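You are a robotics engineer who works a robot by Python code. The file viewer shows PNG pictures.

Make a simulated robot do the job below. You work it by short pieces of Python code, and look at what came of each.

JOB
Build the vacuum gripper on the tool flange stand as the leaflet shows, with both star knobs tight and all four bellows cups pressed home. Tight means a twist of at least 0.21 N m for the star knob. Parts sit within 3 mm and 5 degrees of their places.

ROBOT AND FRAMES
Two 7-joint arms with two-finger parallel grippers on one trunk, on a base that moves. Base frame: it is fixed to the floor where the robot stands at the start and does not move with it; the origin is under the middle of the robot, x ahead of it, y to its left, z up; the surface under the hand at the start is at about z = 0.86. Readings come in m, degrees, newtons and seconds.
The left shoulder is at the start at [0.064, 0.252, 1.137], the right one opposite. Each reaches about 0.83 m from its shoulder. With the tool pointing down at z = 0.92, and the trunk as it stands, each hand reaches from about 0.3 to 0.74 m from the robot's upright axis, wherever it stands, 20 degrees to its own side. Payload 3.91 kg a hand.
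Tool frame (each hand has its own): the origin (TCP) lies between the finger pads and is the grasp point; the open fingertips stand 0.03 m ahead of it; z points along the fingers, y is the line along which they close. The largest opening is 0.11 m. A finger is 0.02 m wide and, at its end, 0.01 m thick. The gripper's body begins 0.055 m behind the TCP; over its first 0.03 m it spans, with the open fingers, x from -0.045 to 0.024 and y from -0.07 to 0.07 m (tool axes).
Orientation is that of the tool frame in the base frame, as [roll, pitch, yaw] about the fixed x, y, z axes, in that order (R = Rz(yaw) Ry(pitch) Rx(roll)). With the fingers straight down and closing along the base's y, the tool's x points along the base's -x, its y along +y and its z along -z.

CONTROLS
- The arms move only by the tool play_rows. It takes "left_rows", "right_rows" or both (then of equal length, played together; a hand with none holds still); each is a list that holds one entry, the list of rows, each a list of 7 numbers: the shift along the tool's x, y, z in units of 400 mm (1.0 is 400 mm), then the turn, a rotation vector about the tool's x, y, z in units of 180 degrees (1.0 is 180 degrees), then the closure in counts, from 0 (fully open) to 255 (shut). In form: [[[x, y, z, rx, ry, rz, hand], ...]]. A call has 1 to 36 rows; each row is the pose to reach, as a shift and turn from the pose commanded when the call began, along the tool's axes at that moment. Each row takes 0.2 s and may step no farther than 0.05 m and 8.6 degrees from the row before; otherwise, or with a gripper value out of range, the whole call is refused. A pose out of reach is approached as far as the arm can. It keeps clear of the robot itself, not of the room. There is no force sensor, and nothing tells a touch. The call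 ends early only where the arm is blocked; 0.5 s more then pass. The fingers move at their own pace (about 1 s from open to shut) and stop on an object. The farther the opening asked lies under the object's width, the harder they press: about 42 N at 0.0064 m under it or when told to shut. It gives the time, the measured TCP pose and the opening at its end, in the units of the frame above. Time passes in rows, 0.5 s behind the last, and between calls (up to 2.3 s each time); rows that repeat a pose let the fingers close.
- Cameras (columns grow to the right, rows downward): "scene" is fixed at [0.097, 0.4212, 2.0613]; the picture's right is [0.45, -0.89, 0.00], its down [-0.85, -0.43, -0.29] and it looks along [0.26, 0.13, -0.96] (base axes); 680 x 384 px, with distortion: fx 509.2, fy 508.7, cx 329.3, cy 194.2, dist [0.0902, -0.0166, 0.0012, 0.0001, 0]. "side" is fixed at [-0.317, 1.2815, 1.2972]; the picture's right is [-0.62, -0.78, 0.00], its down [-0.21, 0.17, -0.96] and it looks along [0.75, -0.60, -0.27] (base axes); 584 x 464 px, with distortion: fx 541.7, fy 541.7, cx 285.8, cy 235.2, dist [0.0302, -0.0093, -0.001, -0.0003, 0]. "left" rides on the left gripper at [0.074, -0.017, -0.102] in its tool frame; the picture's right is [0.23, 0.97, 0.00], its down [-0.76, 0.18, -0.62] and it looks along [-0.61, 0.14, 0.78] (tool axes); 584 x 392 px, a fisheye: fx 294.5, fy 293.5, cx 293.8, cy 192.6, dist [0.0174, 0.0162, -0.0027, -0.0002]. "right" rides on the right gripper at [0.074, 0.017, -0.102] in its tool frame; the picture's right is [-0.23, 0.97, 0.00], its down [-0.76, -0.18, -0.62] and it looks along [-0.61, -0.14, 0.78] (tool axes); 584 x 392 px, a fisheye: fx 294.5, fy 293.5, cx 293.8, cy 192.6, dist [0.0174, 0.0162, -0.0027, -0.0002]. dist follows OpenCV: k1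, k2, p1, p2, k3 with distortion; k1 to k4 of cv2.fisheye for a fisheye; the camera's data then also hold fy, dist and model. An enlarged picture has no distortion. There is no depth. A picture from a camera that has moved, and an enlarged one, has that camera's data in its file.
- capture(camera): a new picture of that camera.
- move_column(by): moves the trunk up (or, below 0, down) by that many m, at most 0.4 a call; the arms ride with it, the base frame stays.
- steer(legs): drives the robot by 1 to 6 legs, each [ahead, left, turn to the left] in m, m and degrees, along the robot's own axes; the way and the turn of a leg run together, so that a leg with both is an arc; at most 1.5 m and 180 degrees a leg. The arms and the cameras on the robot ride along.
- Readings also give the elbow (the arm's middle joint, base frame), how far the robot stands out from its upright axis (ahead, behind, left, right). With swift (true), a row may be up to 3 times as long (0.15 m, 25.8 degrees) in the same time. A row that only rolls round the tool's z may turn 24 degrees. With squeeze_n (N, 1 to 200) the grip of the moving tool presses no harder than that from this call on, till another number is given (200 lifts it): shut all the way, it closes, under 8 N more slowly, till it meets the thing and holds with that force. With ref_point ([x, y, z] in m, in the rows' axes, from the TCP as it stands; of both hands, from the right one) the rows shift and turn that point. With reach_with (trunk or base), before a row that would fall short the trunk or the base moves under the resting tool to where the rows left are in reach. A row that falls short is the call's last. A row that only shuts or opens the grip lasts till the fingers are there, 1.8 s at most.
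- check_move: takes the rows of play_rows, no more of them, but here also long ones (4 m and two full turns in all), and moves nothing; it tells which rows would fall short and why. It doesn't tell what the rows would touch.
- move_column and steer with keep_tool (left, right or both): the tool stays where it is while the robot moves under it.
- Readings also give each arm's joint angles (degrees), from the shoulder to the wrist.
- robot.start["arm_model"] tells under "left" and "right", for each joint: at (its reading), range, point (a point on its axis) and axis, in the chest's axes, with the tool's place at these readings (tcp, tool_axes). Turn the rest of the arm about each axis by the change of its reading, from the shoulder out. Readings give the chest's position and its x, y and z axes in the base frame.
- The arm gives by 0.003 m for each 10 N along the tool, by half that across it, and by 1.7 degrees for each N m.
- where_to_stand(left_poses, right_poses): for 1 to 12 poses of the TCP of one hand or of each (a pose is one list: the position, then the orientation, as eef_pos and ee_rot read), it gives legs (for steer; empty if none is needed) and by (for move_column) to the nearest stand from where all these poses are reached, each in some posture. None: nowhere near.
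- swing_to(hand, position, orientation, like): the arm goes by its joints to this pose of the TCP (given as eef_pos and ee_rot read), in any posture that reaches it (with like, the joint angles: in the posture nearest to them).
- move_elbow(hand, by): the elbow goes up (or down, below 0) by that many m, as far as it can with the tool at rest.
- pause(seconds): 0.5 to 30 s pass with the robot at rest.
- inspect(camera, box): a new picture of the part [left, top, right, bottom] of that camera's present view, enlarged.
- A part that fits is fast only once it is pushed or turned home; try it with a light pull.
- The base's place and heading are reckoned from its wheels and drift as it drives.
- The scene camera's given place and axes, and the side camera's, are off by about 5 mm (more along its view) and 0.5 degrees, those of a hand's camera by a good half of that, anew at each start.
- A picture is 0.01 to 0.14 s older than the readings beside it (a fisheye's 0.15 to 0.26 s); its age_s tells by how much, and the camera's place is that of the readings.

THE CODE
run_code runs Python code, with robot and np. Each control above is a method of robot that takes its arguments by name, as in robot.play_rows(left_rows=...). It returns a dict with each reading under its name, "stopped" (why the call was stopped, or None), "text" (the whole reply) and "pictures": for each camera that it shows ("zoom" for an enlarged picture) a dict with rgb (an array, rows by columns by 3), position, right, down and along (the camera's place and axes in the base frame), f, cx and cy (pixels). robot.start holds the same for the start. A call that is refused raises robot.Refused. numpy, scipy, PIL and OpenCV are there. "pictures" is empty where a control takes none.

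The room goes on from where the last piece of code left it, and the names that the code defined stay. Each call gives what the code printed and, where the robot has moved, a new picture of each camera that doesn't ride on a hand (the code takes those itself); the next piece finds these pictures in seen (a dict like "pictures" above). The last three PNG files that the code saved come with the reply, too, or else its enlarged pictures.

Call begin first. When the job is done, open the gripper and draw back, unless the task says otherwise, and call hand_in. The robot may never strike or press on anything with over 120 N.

Request:
begin()

```text
The code runs in /workdir/runs/start0.
time: 0.0
left_eef_pos: [0.3836, 0.4193, 1.2545]
left_ee_rot: [179.9, 0.0, -180.0]
left_finger_gap: 0.1098
left_joint angles: [24.9, 129.9, 24.0, 95.5, 132.9, -102.6, 20.0]
left_elbow: [0.1029, 0.4999, 1.3578]
right_eef_pos: [0.4322, 0.0227, 1.1681]
right_ee_rot: [-180.0, 0.0, 180.0]
right_finger_gap: 0.1101
right_joint angles: [140.7, 7.9, -80.7, 86.0, -66.7, 103.3, -97.2]
right_elbow: [0.3657, -0.2661, 1.2765]
trunk travel left (down, up): [-0.4, 0.114]
robot x, y, heading: [0.0005, -0.0008, -0.1]
stands out: [0.478, 0.291, 0.577, 0.332]
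chest position: [0.0457, 0.0007, 1.1456]
chest axes: [[0.8926, 0.0, -0.4508], [0.0, 1.0, 0.0], [0.4508, 0.0, 0.8926]]
at 0 s; pictures: scene, side
```

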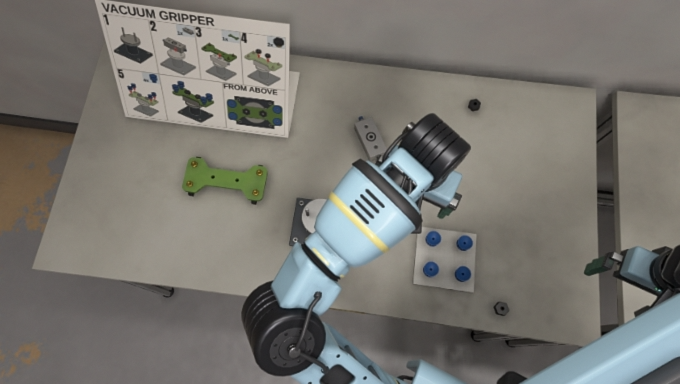

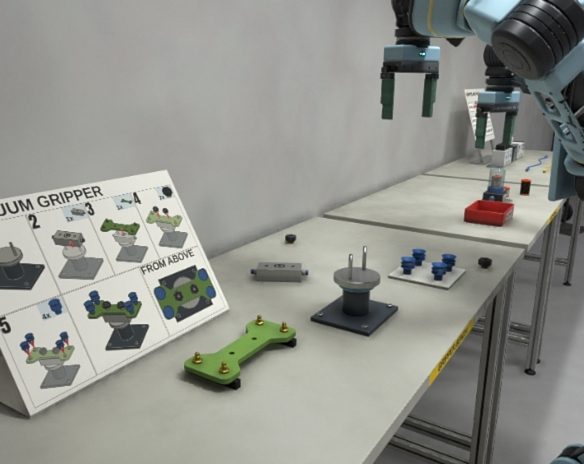

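```python
print(robot.start.keys())
print(robot.start["arm_model"])
r=robot.inspect(camera="scene", box=[90,0,310,140])
print(r['text'])
r=robot.inspect(camera="side", box=[0,165,240,420])
r=robot.inspect(camera="side", box=[170,200,510,400])
```

```text
dict_keys(['stopped', 'text', 'time', 'left_eef_pos', 'left_ee_rot', 'left_finger_gap', 'left_joint angles', 'left_elbow', 'right_eef_pos', 'right_ee_rot', 'right_finger_gap', 'right_joint angles', 'right_elbow', 'trunk travel left (down, up)', 'robot x, y, heading', 'stands out', 'chest position', 'chest axes', 'pictures', 'arm_model'])
{'left': {'at': [24.89, 129.86, 23.97, 95.5, 132.92, -102.6, 19.97], 'range': [[-66.0, 170.0], [-23.0, 147.0], [-147.0, 147.0], [2.0, 144.0], [-164.0, 164.0], [-115.0, 115.0], [-172.0, 172.0]], 'point': [[0.02, 0.182, 0.0], [0.02, 0.252, 0.0], [-0.0069, 0.3286, 0.058], [-0.0488, 0.4996, 0.2135], [0.0159, 0.4891, 0.2926], [0.1664, 0.4196, 0.4197], [0.1912, 0.4196, 0.3707]], 'axis': [[0.0, -1.0, 0.0], [0.9071, 0.0, 0.4208], [0.2697, -0.7676, -0.5814], [0.6637, 0.5857, -0.4653], [-0.7203, 0.3328, -0.6085], [-0.3044, -0.94, -0.1538], [-0.451, 0.0001, 0.8925]], 'slides': [False, False, False, False, False, False, False], 'tcp': [0.2521, 0.4196, 0.2502], 'tool_axes': [[-0.8925, -0.0005, -0.451], [-0.0004, 1.0, -0.0003], [0.451, -0.0001, -0.8925]]}, 'right': {'at': [140.66, 7.86, -80.73, 86.02, -66.69, 103.25, -97.16], 'range': [[-66.0, 170.0], [-23.0, 147.0], [-147.0, 147.0], [2.0, 144.0], [-164.0, 164.0], [-115.0, 115.0], [-172.0, 172.0]], 'point': [[0.02, -0.182, 0.0], [0.02, -0.252, 0.0], [0.0827, -0.2657, 0.0765], [0.2278, -0.2682, 0.2612], [0.2472, -0.1794, 0.3091], [0.2482, 0.0224, 0.3633], [0.273, 0.0224, 0.3142]], 'axis': [[0.0, -1.0, 0.0], [0.7734, 0.0, -0.634], [0.628, -0.1368, 0.7661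], [-0.7772, -0.1596, 0.6086], [0.0047, 0.9658, 0.2592], [-0.8854, 0.1245, -0.4479], [0.4514, 0.0, -0.8923]], 'slides': [False, False, False, False, False, False, False], 'tcp': [0.3339, 0.0224, 0.1937], 'tool_axes': [[-0.8923, -0.0001, -0.4514], [0.0, 1.0, -0.0001], [0.4514, 0.0, -0.8923]]}}
2.77 times; it has an f, cx and cy of its own
at 0 s; pictures: 002_zoom.png, 003_zoom.png, 004_zoom.png
```

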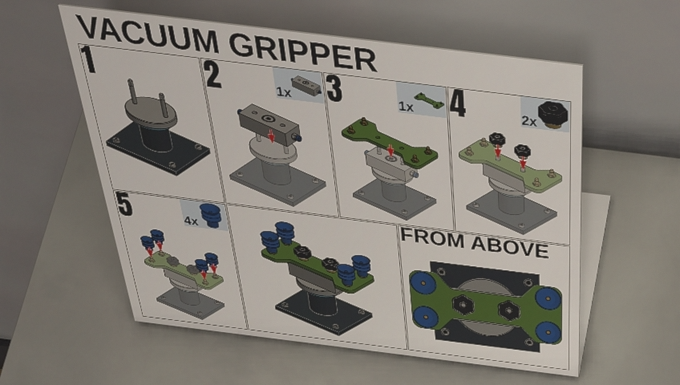

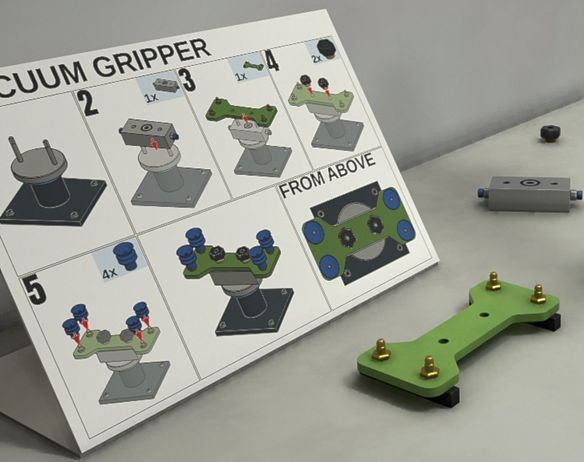

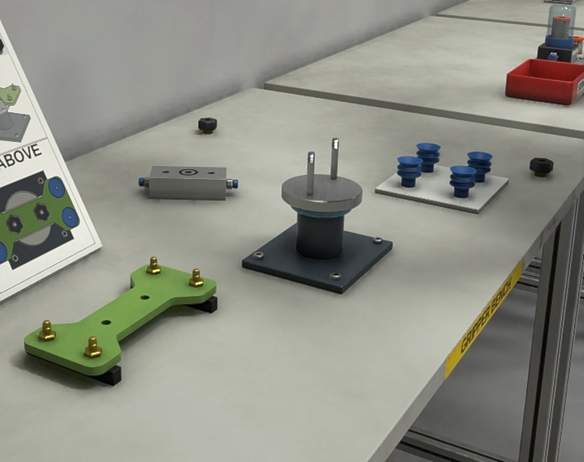

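```python
r=robot.inspect(camera="scene", box=[100,10,205,75])
r=robot.inspect(camera="scene", box=[190,20,295,85])
r=robot.inspect(camera="scene", box=[165,70,295,140])
```

```text
at 0 s; pictures: 005_zoom.png, 006_zoom.png, 007_zoom.png
```

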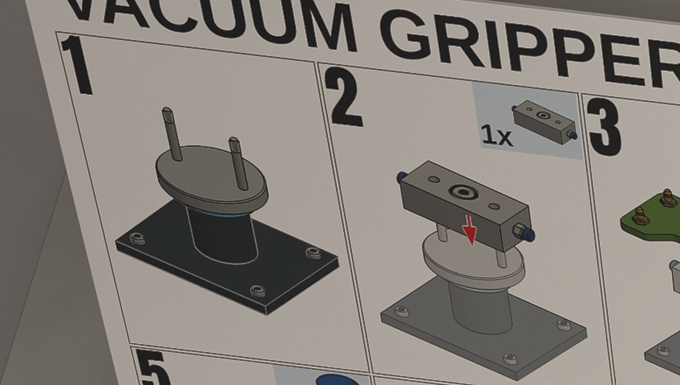

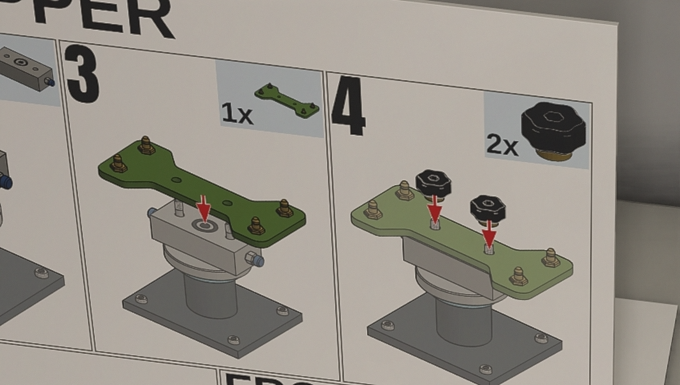

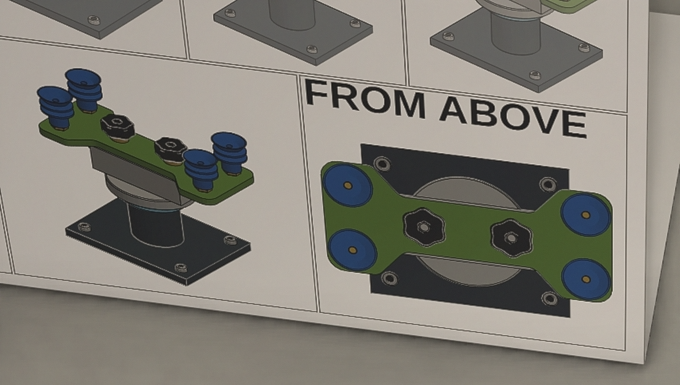

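```python
from PIL import Image
def save(p,name): Image.fromarray(p['rgb']).save(name)
r=robot.capture(camera="left"); print(r['text']); pl=r['pictures']['left']; print({k:v for k,v in pl.items() if k!='rgb'}); save(pl,'l.png')
r=robot.capture(camera="right"); pr=r['pictures']['right']; save(pr,'r.png')
print({k:v for k,v in robot.start['pictures']['scene'].items() if k!='rgb'})
```

```text
taken
{'position': array([0.3109, 0.4024, 1.3566]), 'right': array([-2.271e-01,  9.738e-01,  4.000e-04]), 'down': array([0.762 , 0.1775, 0.6227]), 'along': array([ 0.6063,  0.1417, -0.7825]), 'f': 294.5, 'cx': 293.8, 'cy': 192.6, 'fy': 293.5, 'dist': array([ 0.0174,  0.0162, -0.0027, -0.0002]), 'model': 'fisheye', 'age_s': 0.187}
{'position': array([0.097 , 0.4212, 2.0613]), 'right': array([ 0.4476, -0.8942,  0.    ]), 'down': array([-0.855 , -0.4279, -0.2931]), 'along': array([ 0.2621,  0.1312, -0.9561]), 'f': 509.2, 'cx': 329.3, 'cy': 194.2, 'fy': 508.7, 'dist': array([ 0.0902, -0.0166,  0.0012,  0.0001,  0.    ]), 'model': 'radial', 'age_s': 0.101}
at 0 s; pictures: l.png, r.png
```

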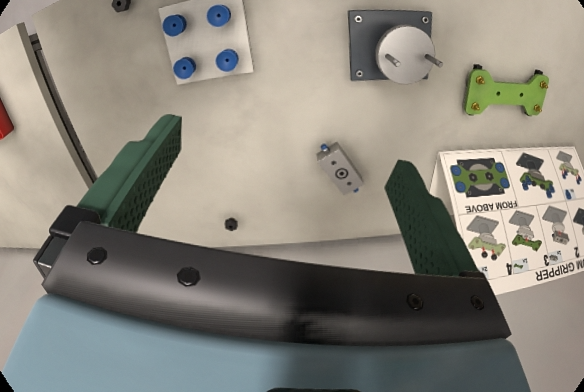

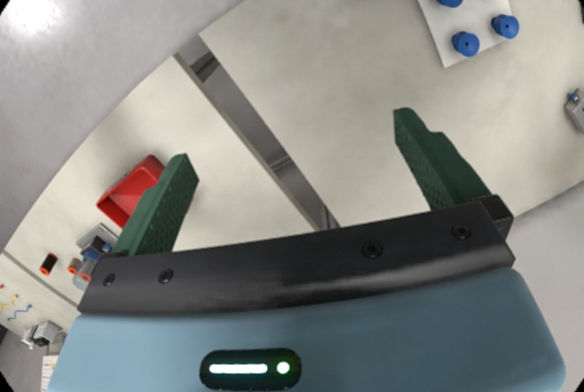

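```python
import cv2, json
from scipy.spatial.transform import Rotation as Rot
from PIL import ImageDraw
np.set_printoptions(precision=4,suppress=True)
def Kmat(p): return np.array([[p['f'],0,p['cx']],[0,p.get('fy',p['f']),p['cy']],[0,0,1.]])
def Rc(p): return np.array([p['right'],p['down'],p['along']]).T
def ray(p,uv):
    pt=np.array([[uv]],float)
    m=p.get('model')
    if m=='fisheye': n=cv2.fisheye.undistortPoints(pt,Kmat(p),np.array(p['dist'],float))[0,0]
    elif m=='radial': n=cv2.undistortPoints(pt,Kmat(p),np.array(p['dist'],float))[0,0]
    else: n=np.array([(uv[0]-p['cx'])/p['f'],(uv[1]-p['cy'])/p.get('fy',p['f'])])
    d=Rc(p)@np.array([n[0],n[1],1]); return np.array(p['position'],float),d/np.linalg.norm(d)
def onz(p,uv,z):
    o,d=ray(p,uv); return o+d*(z-o[2])/d[2]
def proj(p,X):
    X=np.atleast_2d(np.array(X,float)); c=(X-p['position'])@np.linalg.inv(Rc(p)).T
    m=p.get('model')
    if m=='fisheye': return cv2.fisheye.projectPoints(c[None],np.zeros(3),np.zeros(3),Kmat(p),np.array(p['dist'],float))[0][0]
    if m=='radial': return cv2.projectPoints(c,np.zeros(3),np.zeros(3),Kmat(p),np.array(p['dist'],float))[0][:,0]
    return np.c_[p['f']*c[:,0]/c[:,2]+p['cx'],p.get('fy',p['f'])*c[:,1]/c[:,2]+p['cy']]
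def tri(obs):
    A=np.zeros((3,3));b=np.zeros(3);rs=[]
    for p,uv in obs:
        o,d=ray(p,uv);M=np.eye(3)-np.outer(d,d);A+=M;b+=M@o;rs.append((o,M))
    X=np.linalg.solve(A,b); return X,[round(float(np.linalg.norm(M@(X-o))),4) for o,M in rs]
sc=robot.start['pictures']['scene']; sd=robot.start['pictures']['side']
print('knobA',tri([(sc,(474,104)),(sd,(290,237)),(pl,(231,224))]))
print('knobB',tri([(sc,(501,308)),(sd,(485,261)),(pl,(121,4))]))
print('block',tri([(sc,(371,136)),(sd,(280,265)),(pl,(341,173))]))
print('studtop1',tri([(sd,(351,254)),(pl,(441,64))]))
print('studtop2',tri([(sd,(365,246)),(pl,(398,64))]))
print('plate holes',tri([(sc,(213,177)),(sd,(232,353)),(pl,(521,94))]),tri([(sc,(237,180)),(sd,(254,339)),(pl,(498,93))]))
for uv in [(433,238),(465,243),(431,270),(463,274)]: print('cup',onz(sc,uv,0.89))
for uv in [(35,268),(598,90),(598,340)]: print('table',onz(sc,uv,0.86))
print(robot.inspect(camera="left", box=[300,0,584,190])['pictures']['zoom'].keys())
```

```text
knobA (array([0.8065, 0.367 , 0.8772]), [0.0066, 0.0054, 0.0016])
knobB (array([0.3601, 0.1208, 0.874 ]), [0.0049, 0.0033, 0.0018])
block (array([0.6024, 0.5619, 0.8928]), [0.006, 0.0045, 0.002])
studtop1 (array([0.3403, 0.6064, 0.995 ]), [0.0014, 0.0014])
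studtop2 (array([0.3604, 0.5492, 0.9946]), [0.001, 0.001])
plate holes (array([0.3351, 0.8634, 0.8837]), [0.0077, 0.0063, 0.0031]) (array([0.3547, 0.8076, 0.8828]), [0.0075, 0.0059, 0.0031])
cup [0.4308 0.3177 0.89  ]
cup [0.4531 0.2473 0.89  ]
cup [0.3599 0.2926 0.89  ]
cup [0.3844 0.2246 0.89  ]
table [-0.0351  1.112   0.86  ]
table [0.9851 0.0956 0.86  ]
table [ 0.3909 -0.0952  0.86  ]
dict_keys(['position', 'right', 'down', 'along', 'f', 'cx', 'cy', 'age_s', 'rgb'])
at 0 s; pictures: 010_zoom.png
```

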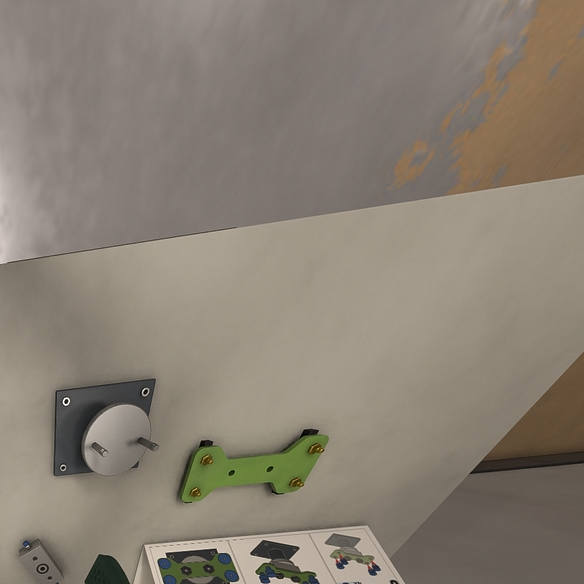

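```python
def Rof(rpy): return Rot.from_euler('xyz',rpy,degrees=True).as_matrix()
def rpy(R): return Rot.from_matrix(R).as_euler('xyz',degrees=True)
def Rdown(yaw,tilt=0):
    # yaw=0: tool x along -base x (camera on the robot's side, looking along +x); yaw = viewing azimuth
    R=Rot.from_euler('z',yaw,degrees=True).as_matrix()@np.diag([-1.,1,-1])
    return R@Rot.from_euler('y',tilt,degrees=True).as_matrix()
S={'last':robot.start}
def meas(h='left',r=None):
    r=r or S['last']; return np.array(r[h+'_eef_pos'],float),Rof(r[h+'_ee_rot'])
CMD={h:meas(h) for h in ('left','right')}
GR={'left':0,'right':0}
def row_for(h,p,R,g,base=None):
    p0,R0=base or CMD[h]
    return list(R0.T@(np.array(p)-p0)/0.4)+list(Rot.from_matrix(R0.T@R).as_rotvec()/np.pi)+[float(g)]
def chk(p,R,h='left'):
    r=robot.check_move(**{h+'_rows':[[row_for(h,p,R,GR[h])]]}); return r['text']
print('block ends',onz(sc,(362,120),0.89),onz(sc,(380,155),0.89), onz(pl,(325,150),0.88),onz(pl,(355,191),0.88))
for n,p,y in [('stand',[0.35,0.578,1.0],109),('stand',[0.35,0.578,1.0],-71),('stand',[0.35,0.578,1.0],19),('plate',[0.345,0.835,0.9],109),('plate',[0.345,0.835,0.9],-71),('block',[0.6,0.56,0.9],45),('knobA',[0.807,0.367,0.895],10),('knobB',[0.36,0.12,0.895],0),('cup',[0.41,0.27,0.91],0)]:
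    print(n,y,chk(p,Rdown(y)))
print(robot.where_to_stand(left_poses=[[0.807,0.367,0.895,180,0,180]])['text'])
```

```text
block ends [0.6295 0.5958 0.89  ] [0.5643 0.5156 0.89  ] [0.5674 0.5223 0.88  ] [0.647  0.6122 0.88  ]
stand 109 every row is in reach
stand -71 every row is in reach
stand 19 every row is in reach
plate 109 left hand would fall short: row 1 (row 1: the arm is stretched; short by 0.009 m and 2.0 degrees; the last pose is in reach with the trunk moved by -0.05 m; with reach_with the robot looks for a place from which the rows are in reach)
plate -71 left hand would fall short: row 1 (row 1: the arm is stretched; short by 0.01 m and 1.0 degrees; the last pose is in reach with the trunk moved by -0.05 m; with reach_with the robot looks for a place from which the rows are in reach)
block 45 every row is in reach
knobA 10 left hand would fall short: row 1 (row 1: joint 2 at its end (1 is at the shoulder); short by 0.192 m and 3.0 degrees; no clear posture reaches the last pose from here; it does with the base 0.2 m ahead and 0.0 to the left; with reach_with the robot looks for a place from which the rows are in reach)
knobB 0 every row is in reach
cup 0 every row is in reach
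legs: [[0.075, 0.15, 0.0], [0.0, 0.0, -60.0]]
by: 0.0
at 0 s; pictures: scene, side
```

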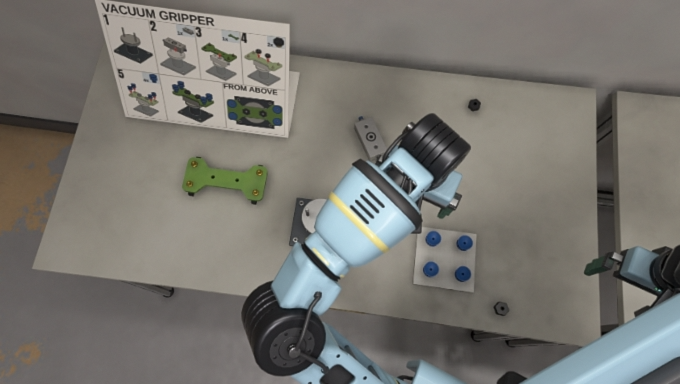

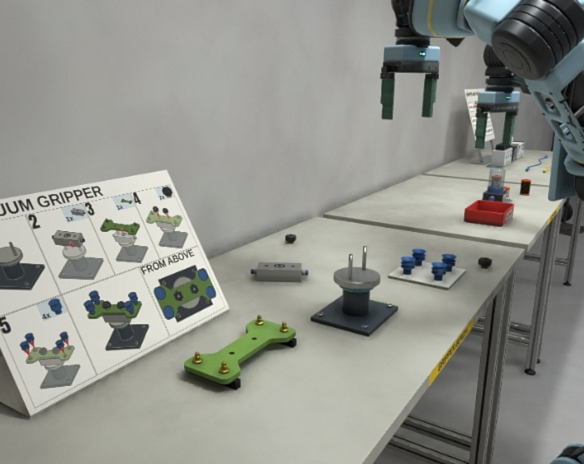

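```python
print('leaf BR',tri([(sc,(288,137)),(sd,(229,310))]),'TR',tri([(sc,(290,24)),(sd,(167,170))]),'BL',tri([(sc,(125,116)),(sd,(31,417))]))
AM=robot.start['arm_model']
def fk(h,q,r=None):
    r=r or S['last']; m=AM[h]; R=np.eye(3); t=np.zeros(3); pts=[]
    for i in range(7):
        a=np.array(m['axis'][i]);a=a/np.linalg.norm(a);p=np.array(m['point'][i])
        Ri=Rot.from_rotvec(a*np.radians(q[i]-m['at'][i])).as_matrix()
        pts.append(R@p+t)
        t=t+R@(p-Ri@p); R=R@Ri
    C=np.array(r['chest axes']).T; c=np.array(r['chest position'])
    return c+C@(R@np.array(m['tcp'])+t), C@R@np.array(m['tool_axes']).T, [c+C@p for p in pts]
print(fk('left',robot.start['left_joint angles'])[:2])
def status(r,h='left'):
    p,R=meas(h,r); pc,Rcm=CMD[h]
    print('t=%.1f'%r['time'],'pos',p,'err(mm)',np.round((p-pc)*1000,1),'rot err',np.round(np.degrees(Rot.from_matrix(R@Rcm.T).as_rotvec()),2),'gap',r[h+'_finger_gap'],'q',r[h+'_joint angles'],'stopped:',r['stopped'])
def play(h,poses,grips=None,verbose=True,**kw):
    # poses: list of (p,R) absolute
    i=0
    while i<len(poses):
        ch=poses[i:i+36]
        rows=[row_for(h,p,R,GR[h] if grips is None else grips[i+k]) for k,(p,R) in enumerate(ch)]
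        r=robot.play_rows(**{h+'_rows':[rows]},**kw); S['last']=r
        GR[h]=rows[-1][6]
        if r['stopped']:
            print('STOPPED',r['text']); CMD[h]=meas(h,r); return r
        CMD[h]=(np.array(ch[-1][0],float),ch[-1][1]); i+=36
    if verbose: status(r,h)
    return r
def path(p0,R0,p,R,v=0.03,w=7):
    rv=Rot.from_matrix(R0.T@R).as_rotvec(); d=np.array(p,float)-p0
    n=max(1,int(np.ceil(max(np.linalg.norm(d)/v,np.degrees(np.linalg.norm(rv))/w)-1e-9)))
    return [(p0+d*k/n,R0@Rot.from_rotvec(rv*k/n).as_matrix()) for k in range(1,n+1)]
def move(p=None,R=None,h='left',v=0.03,w=7,hold=1,**kw):
    p0,R0=CMD[h]
    p=p0 if p is None else np.array(p,float); R=R0 if R is None else R
    ps=path(p0,R0,p,R,v,w); ps+= [ps[-1]]*hold
    return play(h,ps,**kw)
def grip(g,h='left',n=1,**kw):
    return play(h,[CMD[h]]*n,[g]*n,**kw)
def cap(c='left',name=None):
    p=robot.capture(camera=c)['pictures'][c]
    if name: save(p,name)
    return p
def zoom(box,c='left'):
    return robot.inspect(camera=c,box=[int(round(b)) for b in box])['pictures']['zoom']
r=move([0.36,0.58,1.12],Rdown(0)); print(r['text'])
p=cap('left','l.png')
```

```text
leaf BR (array([0.5195, 0.7526, 0.8617]), [0.0056, 0.0056]) TR (array([0.6589, 0.7987, 1.1247]), [0.0056, 0.0056]) BL (array([0.3828, 1.1493, 0.8641]), [0.0062, 0.0062])
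(array([0.3835, 0.4202, 1.2556]), array([[-1.    , -0.0007,  0.0009],
       [-0.0007,  1.    ,  0.0009],
       [-0.0009,  0.0009, -1.    ]]))
t=2.2 pos [0.3603 0.5793 1.1204] err(mm) [ 0.3 -0.7  0.4] rot err [0.1 0.  0. ] gap 0.1098 q [44.8, 110.8, -8.2, 95.6, 111.0, -98.3, 2.4] stopped: None
time: 2.2
left_eef_pos: [0.3603, 0.5793, 1.1204]
left_ee_rot: [179.9, 0.0, -180.0]
left_finger_gap: 0.1098
left_joint angles: [44.8, 110.8, -8.2, 95.6, 111.0, -98.3, 2.4]
left_elbow: [0.055, 0.565, 1.2522]
right_eef_pos: [0.4322, 0.0222, 1.1681]
right_ee_rot: [-180.0, 0.0, 180.0]
right_finger_gap: 0.1101
right_joint angles: [140.6, 7.9, -80.7, 86.0, -66.7, 103.2, -97.2]
right_elbow: [0.3657, -0.2661, 1.2765]
left joints allow a turn about the tool's z of: [170.0, -190.0]
trunk travel left (down, up): [-0.4, 0.114]
robot x, y, heading: [0.0005, -0.0008, -0.1]
stands out: [0.478, 0.291, 0.65, 0.332]
chest position: [0.0456, 0.0003, 1.1457]
chest axes: [[0.8927, 0.0001, -0.4506], [0.0, 1.0, 0.0003], [0.4506, -0.0003, 0.8927]]
at 2 s; pictures: scene, side, l.png
```

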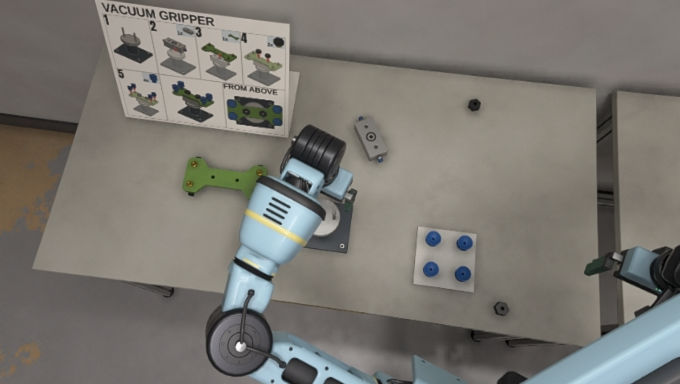

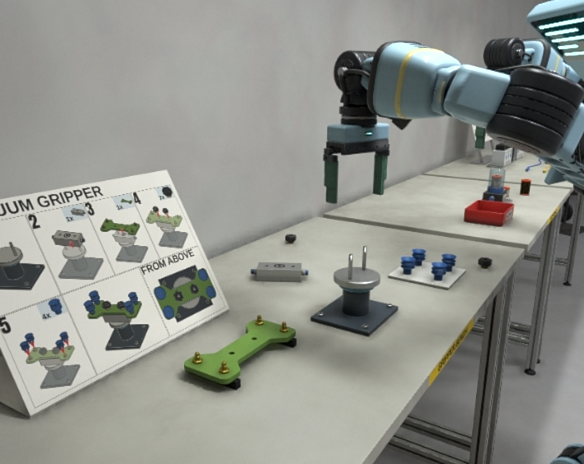

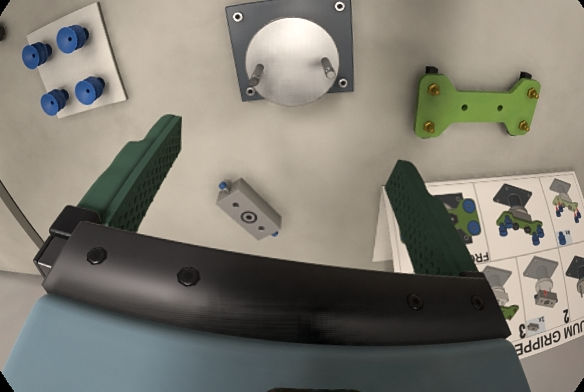

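```python
z=zoom([220,0,360,110]); print({k:v for k,v in z.items() if k!='rgb'}, z['rgb'].shape)
z=zoom([200,165,300,250])
z=zoom([405,55,555,150])
```

```text
{'position': array([0.2874, 0.5628, 1.2216]), 'right': array([-0.2273,  0.9738, -0.0007]), 'down': array([0.7624, 0.1784, 0.622 ]), 'along': array([ 0.6059,  0.1408, -0.7831]), 'f': 1039.1, 'cx': 308.5, 'cy': 845.6, 'age_s': 0.159} (584, 584, 3)
at 2 s; pictures: 025_zoom.png, 026_zoom.png, 027_zoom.png
```

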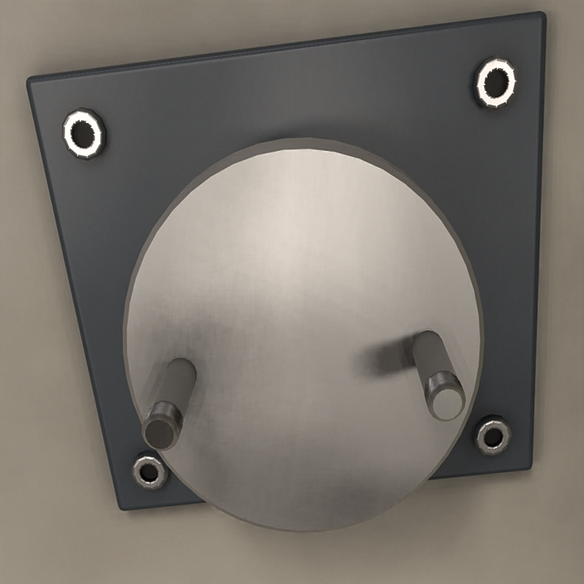

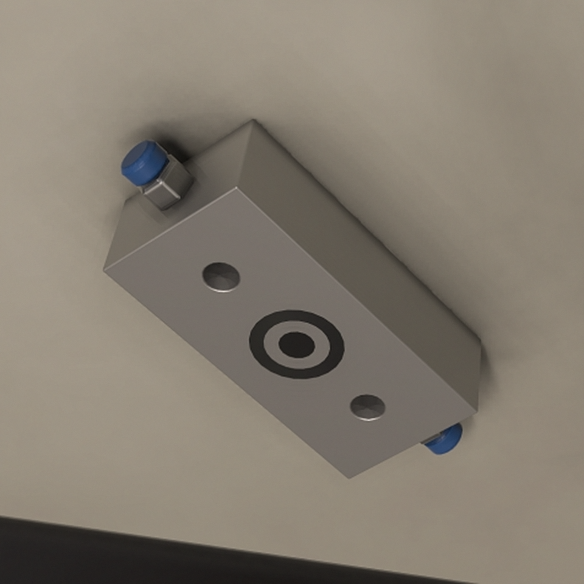

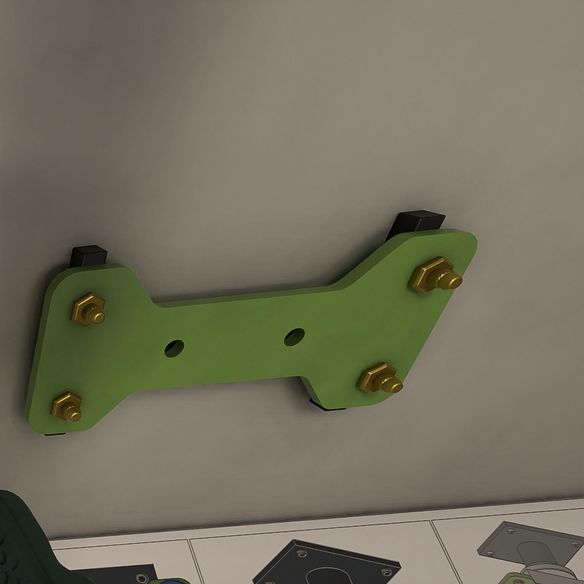

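```python
def zoomat(X,half=49,c='left',p=None):
    p=p or cap(c); uv=proj(p,X); lo=uv.min(0)-half; hi=uv.max(0)+half
    H,W=p['rgb'].shape[:2]
    b=[max(0,lo[0]),max(0,lo[1]),min(W,hi[0]),min(H,hi[1])]
    return zoom(b,c)
def rect(p,c,half,res=0.0001,yaw=0):
    n=int(2*half/res); a=(np.arange(n)-(n-1)/2)*res
    U,V=np.meshgrid(a,a); ca,sa=np.cos(np.radians(yaw)),np.sin(np.radians(yaw))
    # image up = azimuth yaw
    X=np.array(c)+np.stack([-V*ca+U*sa,-V*sa-U*ca,0*U],-1).reshape(-1,3)
    uv=proj(p,X).reshape(n,n,2).astype(np.float32)
    return cv2.remap(p['rgb'],uv[...,0],uv[...,1],cv2.INTER_LINEAR)
def montage(ims,name,cols=3,size=None):
    ims=[cv2.resize(i,size,interpolation=cv2.INTER_AREA) if size else i for i in ims]
    h=max(i.shape[0] for i in ims);w=max(i.shape[1] for i in ims);rows=(len(ims)+cols-1)//cols
    M=np.zeros((rows*h,cols*w,3),np.uint8)
    for k,i in enumerate(ims): M[(k//cols)*h:(k//cols)*h+i.shape[0],(k%cols)*w:(k%cols)*w+i.shape[1]]=i
    Image.fromarray(M).save(name)
V=[]
stc=np.array([0.35,0.578,0.95])
corn=np.array([[0.35+a*0.943-b*0.333,0.578+a*0.333+b*0.943,0.872] for a in(-.05,.05) for b in (-.06,.06)]+[[0.34,0.606,0.995],[0.36,0.549,0.995]])
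for yaw,tilt,zz,off in [(19,0,1.06,-0.02),(64,0,1.06,-0.02),(109,0,1.06,-0.02),(-26,0,1.06,-0.02),(-71,0,1.06,-0.02),(-116,0,1.06,-0.02)]:
    d=np.array([np.cos(np.radians(yaw)),np.sin(np.radians(yaw)),0])
    if yaw==-26: move([0.35,0.578,1.08],Rdown(40))
    r=move(np.array([0.35,0.578,zz])+d*off,Rdown(yaw,tilt),hold=3)
    p=cap(); z=zoomat(corn,12,p=p); V.append(dict(p=p,z=z,r=r,cmd=CMD['left']))
montage([v['z']['rgb'] for v in V],'m.png',3)
```

```text
t=3.5 pos [0.3311 0.5711 1.0615] err(mm) [ 0.  -0.4  1.5] rot err [ 0.19 -0.25  0.  ] gap 0.1098 q [58.2, 113.9, -30.2, 106.6, 110.2, -87.4, 22.8] stopped: None
t=5.6 pos [0.3411 0.5607 1.0607] err(mm) [-0.1  0.7  0.7] rot err [-0.13 -0.05  0.  ] gap 0.1098 q [50.7, 116.5, -25.9, 106.8, 113.4, -83.5, 68.1] stopped: None
t=7.7 pos [0.3569 0.5606 1.0611] err(mm) [0.4 1.5 1.1] rot err [-0.16  0.16  0.1 ] gap 0.1098 q [40.3, 121.0, -21.2, 104.3, 118.4, -78.3, 110.9] stopped: None
t=10.1 pos [0.3489 0.5776 1.0812] err(mm) [-1.1 -0.4  1.2] rot err [-0.29 -0.12  0.2 ] gap 0.1098 q [50.5, 113.0, -20.7, 100.9, 111.6, -90.4, 42.3] stopped: None
t=12.8 pos [0.332  0.5864 1.0611] err(mm) [-0.  -0.4  1.1] rot err [-0.22 -0.    0.1 ] gap 0.1098 q [62.8, 110.6, -32.1, 103.3, 107.6, -91.6, -24.0] stopped: None
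t=14.9 pos [0.3438 0.5966 1.0604] err(mm) [ 0.3 -0.3  0.4] rot err [-0.12 -0.25  0.  ] gap 0.1098 q [64.5, 105.9, -30.6, 99.7, 104.0, -95.5, -69.6] stopped: None
t=17.0 pos [0.358  0.5964 1.0604] err(mm) [-0.8  0.4  0.4] rot err [-0.36 -0.05  0.1 ] gap 0.1098 q [64.6, 100.5, -26.6, 97.5, 100.2, -100.2, -113.1] stopped: None
at 17 s; pictures: scene, side, m.png
```

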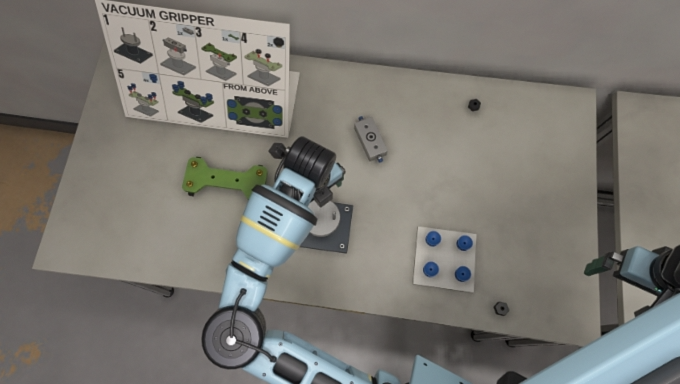

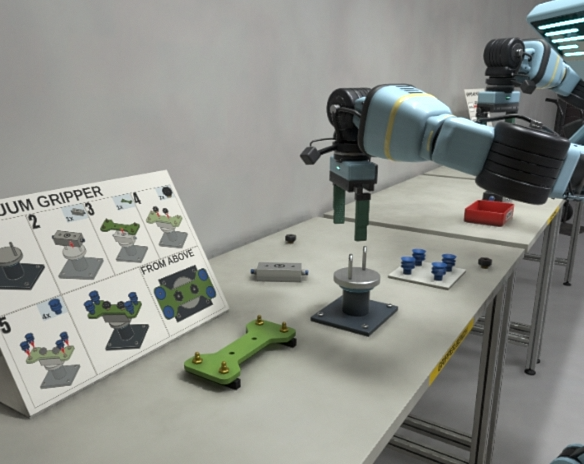

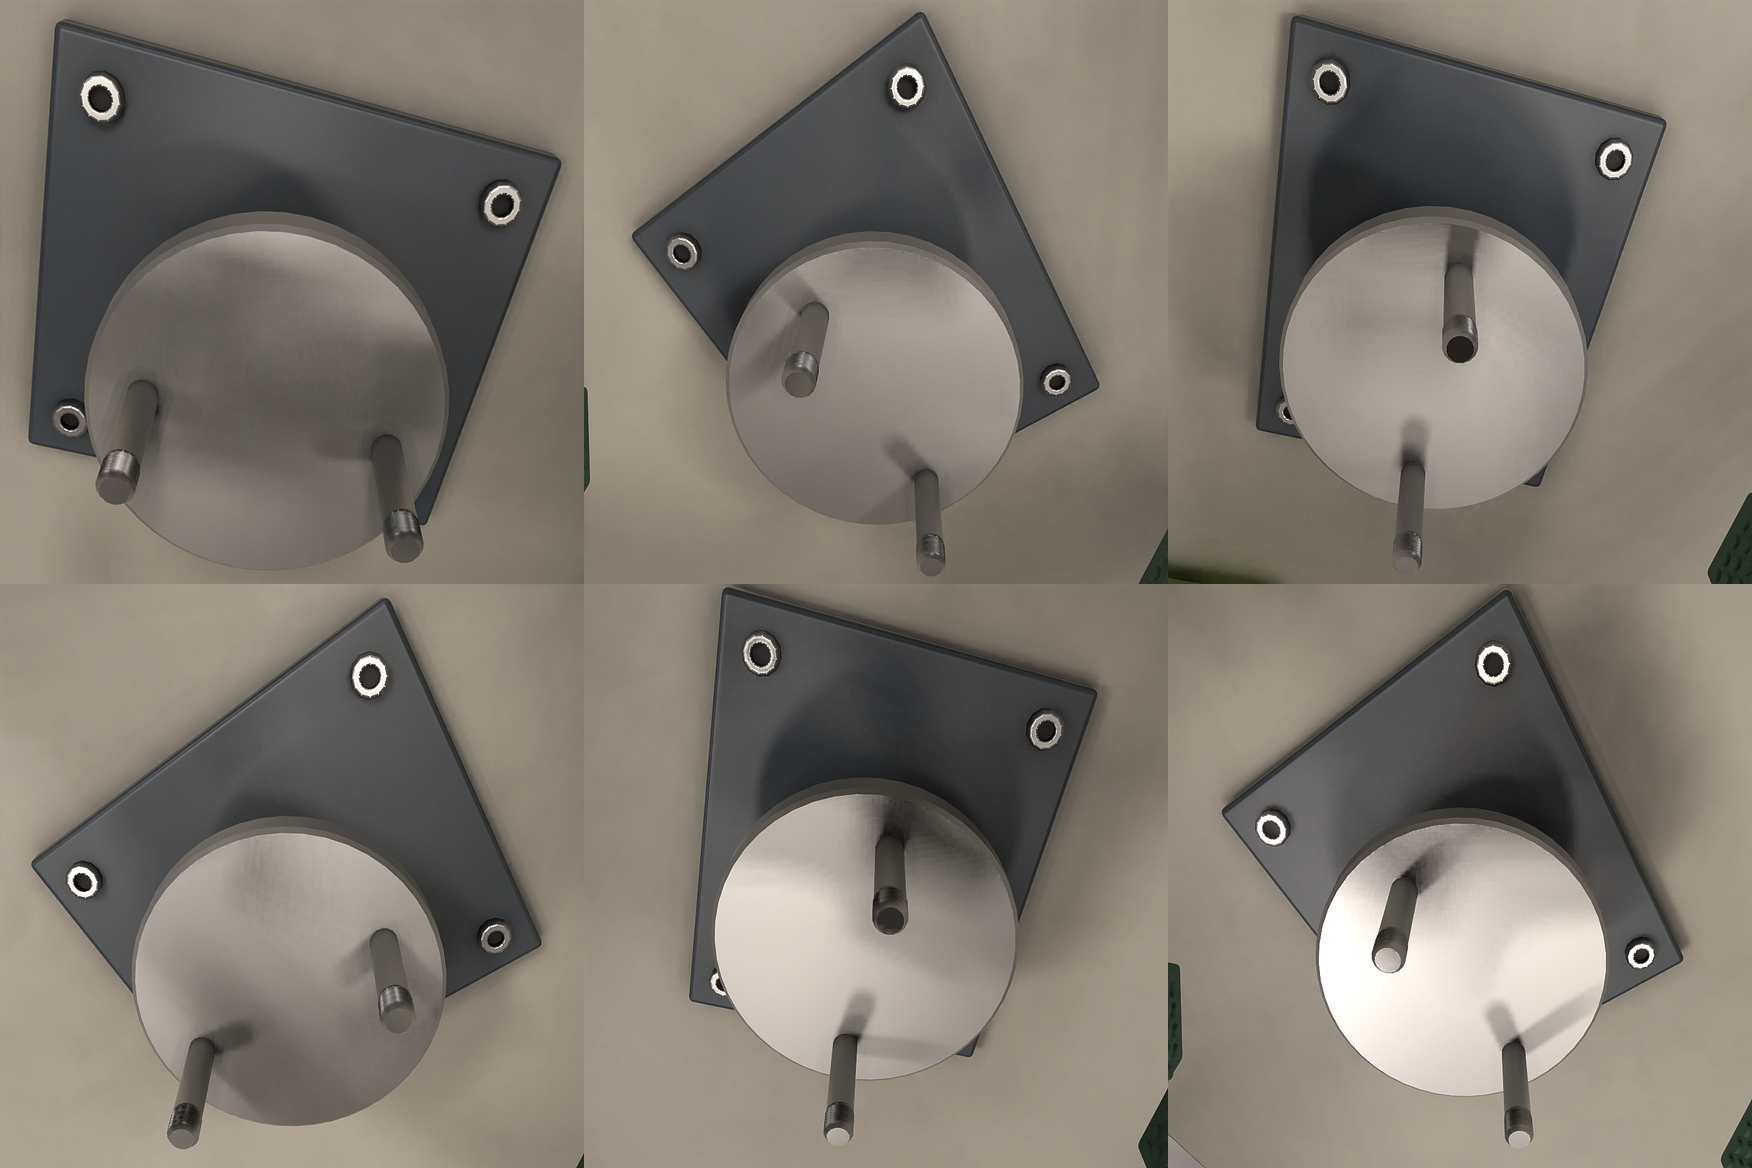

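```python
move([0.35,0.578,1.08],Rdown(-50))
tg=np.array([0.35,0.578,0.98])
for yaw,tilt,roll,dist in [(-71,20,0,0.09),(-30,-20,0,0.09),(19,25,0,0.09),(19,0,22,0.10),(19,0,-22,0.10),(64,20,0,0.09)]:
    R=Rdown(yaw,tilt)@Rot.from_euler('x',roll,degrees=True).as_matrix()
    r=move(tg-R[:,2]*dist+R[:,0]*0.02,R,hold=3)
    p=cap(); z=zoomat(corn,12,p=p); V.append(dict(p=p,z=z,r=r,cmd=CMD['left']))
r=move([0.35,0.578,1.08],Rdown(50))
montage([v['z']['rgb'] for v in V[6:]],'m.png',3)
```

```text
t=19.6 pos [0.3492 0.5774 1.0792] err(mm) [-0.8 -0.6 -0.8] rot err [ 0.14 -0.01 -0.  ] gap 0.1098 q [61.1, 104.1, -22.3, 101.0, 103.9, -100.0, -44.5] stopped: None
t=21.2 pos [0.3539 0.5664 1.0722] err(mm) [-0.  -0.3  0.8] rot err [-0.22  0.02 -0.17] gap 0.1098 q [37.1, 112.7, -7.7, 109.8, 95.8, -96.7, -56.1] stopped: None
t=23.8 pos [0.3063 0.6038 1.0567] err(mm) [-0.8  1.  -1. ] rot err [-0.02 -0.22  0.03] gap 0.1098 q [77.5, 122.0, -54.2, 104.9, 123.1, -71.0, -44.3] stopped: None
t=26.6 pos [0.3698 0.5848 1.0696] err(mm) [ 1.   0.3 -0.4] rot err [-0.2   0.04  0.08] gap 0.1098 q [7.4, 121.0, 1.5, 78.4, 127.8, -102.8, 9.6] stopped: None
t=28.4 pos [0.3177 0.6072 1.0725] err(mm) [-1.2  0.3 -0.2] rot err [-0.25 -0.19  0.1 ] gap 0.1098 q [63.6, 115.3, -41.7, 90.2, 132.3, -86.9, 1.8] stopped: None
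t=30.6 pos [0.3435 0.5354 1.0735] err(mm) [ 0.2 -0.7  0.8] rot err [-0.13  0.06  0.1 ] gap 0.1098 q [31.7, 127.7, -11.7, 116.2, 104.9, -83.3, 38.0] stopped: None
t=33.1 pos [0.3554 0.59   1.0705] err(mm) [ 0.1  1.2 -0.9] rot err [-0.23  0.22 -0.03] gap 0.1098 q [26.8, 116.8, -13.7, 82.1, 134.4, -94.5, 50.1] stopped: None
t=34.5 pos [0.3488 0.5775 1.0792] err(mm) [-1.2 -0.5 -0.8] rot err [-0.13 -0.15 -0.1 ] gap 0.1098 q [42.1, 122.8, -23.0, 101.0, 120.6, -79.9, 47.1] stopped: None
at 35 s; pictures: scene, side, m.png
```

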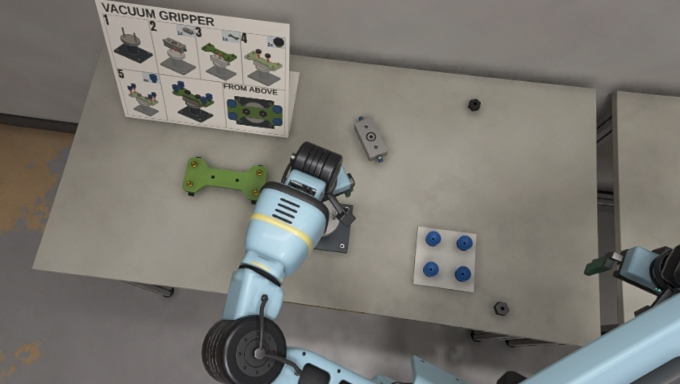

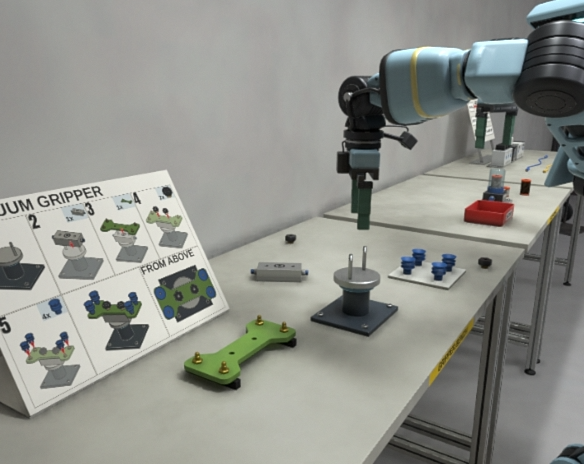

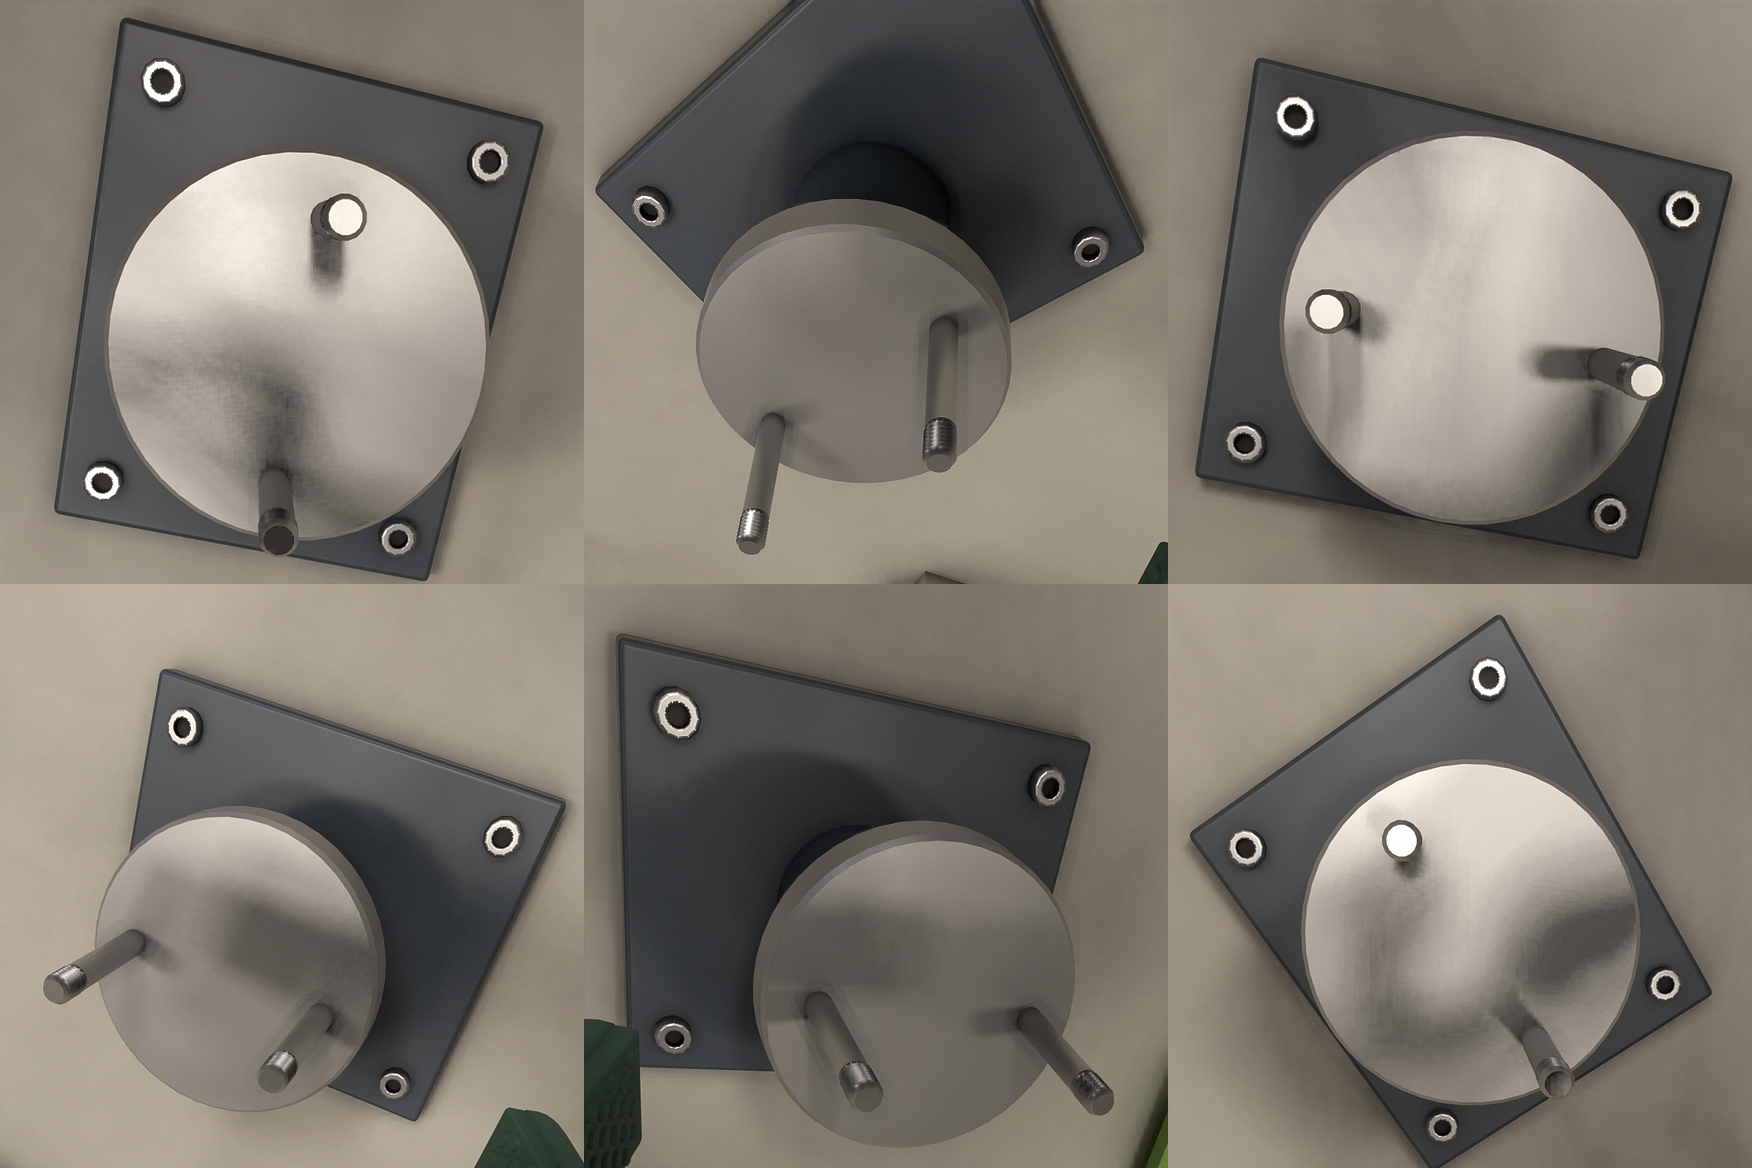

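```python
from scipy.optimize import least_squares, minimize
from scipy.ndimage import map_coordinates, gaussian_filter
OB=[([(101,98),(502,205),(69,418)],[(115,489),(404,547)]),([(323,87),(98,252),(472,382)],[(216,383),(347,563)]),([(162,81),(446,160)],[(292,349),(239,562)]),
([(369,92),(83,297),(495,353)],[(398,434),(182,553)]),([(177,69),(461,146)],[(306,336),(254,552)]),([(325,80),(104,245),(472,371)],[(220,376),(351,554)]),
([(162,80),(489,161),(102,482),(398,539)],[(345,217),(278,540)]),([(65,210),(506,250)],[(355,461),(166,546)]),([(127,117),(514,209),(76,442),(442,514)],[(158,312),(478,381)]),
([(183,143),(502,252),(394,501)],[(57,408),(274,495)]),([(92,130),(464,203),(89,453)],[(282,514),(516,521)]),([(320,94),(77,264),(496,400),(274,543)],[(233,256),(388,499)])]
def fitcirc(p,X0,rad,dr=0.0006,search=0.001,sign=0,normal=None,fixr=False,chan=None,angs=None,sig=0.7):
    g=p['rgb'].astype(float); g=g.mean(2) if chan is None else g@np.array(chan,float)
    g=gaussian_filter(g,sig)
    th=np.linspace(0,2*np.pi,72,endpoint=False) if angs is None else np.radians(angs)
    e1,e2=np.array([1.,0,0]),np.array([0,1.,0])
    if normal is not None:
        n=np.array(normal,float); e1=e1-n*(e1@n); e1/=np.linalg.norm(e1); e2=np.cross(n,e1)
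    u=np.outer(np.cos(th),e1)+np.outer(np.sin(th),e2)
    ps=np.linalg.norm(X0-p['position'])/p['f']*0.8
    def score(a):
        c=X0+a[0]*1e-3*e1+a[1]*1e-3*e2; r=rad if fixr else a[2]*1e-3
        o=proj(p,c+u*(r+ps)); i=proj(p,c+u*(r-ps))
        d=map_coordinates(g,o[:,::-1].T,order=1,mode='nearest')-map_coordinates(g,i[:,::-1].T,order=1,mode='nearest')
        d=np.abs(d) if sign==0 else sign*d
        return -np.mean(np.sign(d)*np.abs(d)**0.6)
    s=np.linspace(-search,search,max(3,int(2*search/ps)+1))*1e3
    if len(s)>21: s=np.linspace(-search,search,21)*1e3
    best=min(((score([x,y,r]),x,y,r) for x in s for y in s for r in ([rad*1e3] if fixr else np.linspace(rad-dr,rad+dr,5)*1e3)))
    x0=np.array(best[1:]); o=minimize(score,x0,method='Nelder-Mead',options=dict(initial_simplex=np.vstack([x0,x0+np.eye(3)*0.1]),xatol=0.005,fatol=1e-3))
    c=X0+o.x[0]*1e-3*e1+o.x[1]*1e-3*e2
    return c,(rad if fixr else o.x[2]*1e-3),-o.fun
obs=[]
for k,(scr,st) in enumerate(OB):
    z=V[k]['z']
    for uv in scr:
        X=onz(z,uv,0.872); i=int(np.argmin(np.linalg.norm(corn[:4]-X,axis=1)))
        c,r_,s=fitcirc(z,X,0.003,0.0005,0.0005,sign=1); obs.append((k,i,proj(z,c)[0])); print(k,i,c,round(r_*1e3,2),np.round(proj(z,c)[0]-uv,1))
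    for uv in st:
        X=onz(z,uv,0.995); i=4+int(np.argmin(np.linalg.norm(corn[4:]-X,axis=1)))
        c,r_,s=fitcirc(z,X,0.0028,0.0003,0.0003); obs.append((k,i,proj(z,c)[0])); print(k,i,c,round(r_*1e3,2),np.round(proj(z,c)[0]-uv,1))
```

```text
0 0 [0.3283 0.5079 0.872 ] 3.24 [-1.2  0.2]
0 1 [0.291  0.6165 0.872 ] 3.19 [-0.   0.1]
0 2 [0.4177 0.5385 0.872 ] 3.0 [0.2 3.2]
0 5 [0.3635 0.5486 0.995 ] 3.03 [-1.1  1.9]
0 4 [0.3432 0.6062 0.995 ] 3.31 [2. 2.]
1 0 [0.3276 0.5121 0.872 ] 3.25 [-0.1 -0.1]
1 2 [0.417  0.5428 0.872 ] 3.07 [-0.4  1.2]
1 1 [0.2903 0.6208 0.872 ] 3.12 [0.8 0.1]
1 5 [0.3629 0.5524 0.995 ] 3.25 [-1.   1.7]
1 4 [0.3429 0.6093 0.995 ] 3.65 [1.2 1.8]
2 2 [0.4146 0.5445 0.872 ] 3.23 [-0.7  1.6]
2 0 [0.325  0.5139 0.872 ] 3.25 [1.  0.2]
2 5 [0.361  0.5542 0.995 ] 3.07 [-0.3  0.4]
2 4 [0.3412 0.6116 0.995 ] 2.64 [0.2 2.3]
3 1 [0.2886 0.6151 0.872 ] 3.25 [0.5 0.4]
3 0 [0.326  0.5064 0.872 ] 3.18 [-1.   1.1]
3 3 [0.3778 0.6458 0.872 ] 3.03 [0.3 1.4]
3 4 [0.3413 0.6054 0.995 ] 3.04 [0.1 2.5]
3 5 [0.3612 0.5477 0.995 ] 3.06 [-0.5  1.9]
4 1 [0.2883 0.6162 0.872 ] 3.22 [-1.1  1.3]
4 3 [0.3775 0.6469 0.872 ] 3.17 [0.5 0.9]
4 4 [0.3413 0.6067 0.995 ] 3.07 [-0.2  0.9]
4 5 [0.3611 0.5491 0.995 ] 3.0 [-0.5  0.3]
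5 3 [0.3741 0.6464 0.872 ] 3.27 [0.  0.2]
5 1 [0.2848 0.6158 0.872 ] 3.23 [-1.1  0.5]
5 2 [0.4113 0.5377 0.872 ] 3.21 [1.  0.7]
5 4 [0.3383 0.6064 0.995 ] 3.14 [-0.8  0.7]
5 5 [0.3581 0.5489 0.995 ] 2.98 [-0.1  1. ]
6 1 [0.2871 0.6148 0.872 ] 3.27 [-0.2  0.9]
6 3 [0.3766 0.6455 0.872 ] 3.22 [0.7 0.2]
6 0 [0.3245 0.506  0.872 ] 3.24 [-0.4  0.6]
6 2 [0.4139 0.5366 0.872 ] 3.14 [-0.3 -0.1]
6 4 [0.3404 0.6047 0.995 ] 3.05 [ 0.1 -0.2]
6 5 [0.3603 0.5467 0.995 ] 3.01 [0.4 0. ]
7 0 [0.3261 0.5055 0.872 ] 3.13 [-0.7  1.3]
7 3 [0.3783 0.6457 0.872 ] 2.97 [0.1 1.8]
7 4 [0.3417 0.6058 0.995 ] 3.02 [-0.2  1.9]
7 5 [0.3619 0.5474 0.995 ] 3.04 [-0.9  1.6]
8 0 [0.328  0.5096 0.872 ] 3.24 [-0.2 -0.9]
8 1 [0.2912 0.6173 0.872 ] 3.22 [ 0.4 -0.4]
8 2 [0.4165 0.5398 0.872 ] 3.15 [-0.2  0.9]
8 3 [0.3797 0.6476 0.872 ] 3.14 [-0.1  0.2]
8 5 [0.3638 0.5498 0.995 ] 3.0 [ 0.1 -0.6]
8 4 [0.3444 0.6069 0.995 ] 2.99 [ 0.3 -1.1]
9 0 [0.3276 0.5086 0.872 ] 3.21 [-1.5  0. ]
9 1 [0.2903 0.6174 0.872 ] 3.24 [-0.3  1.5]
9 3 [0.3797 0.648  0.872 ] 3.0 [-1.3  0.7]
9 5 [0.3629 0.5499 0.995 ] 3.06 [-4.  -0.8]
9 4 [0.3421 0.6077 0.995 ] 3.88 [-2.2 -0.5]
10 0 [0.3283 0.5087 0.872 ] 3.21 [1.6 1.1]
10 1 [0.2912 0.617  0.872 ] 3.1 [2.  0.7]
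10 2 [0.4175 0.5393 0.872 ] 2.98 [1.1 1.3]
10 5 [0.3631 0.5483 0.995 ] 3.02 [2.  1.5]
10 4 [0.3434 0.6056 0.995 ] 2.99 [ 2.8 -0.4]
11 0 [0.3271 0.5116 0.872 ] 3.21 [ 0.4 -0.6]
11 2 [0.416 0.542 0.872] 3.19 [ 0.2 -0.4]
11 1 [0.2902 0.6198 0.872 ] 3.19 [1.  0.7]
11 3 [0.379  0.6502 0.872 ] 3.12 [0.2 0.3]
11 5 [0.3631 0.5519 0.995 ] 3.03 [0.  0.2]
11 4 [0.3435 0.6092 0.995 ] 2.98 [1.6 0.7]
at 35 s; pictures: none, as the robot has not moved
```

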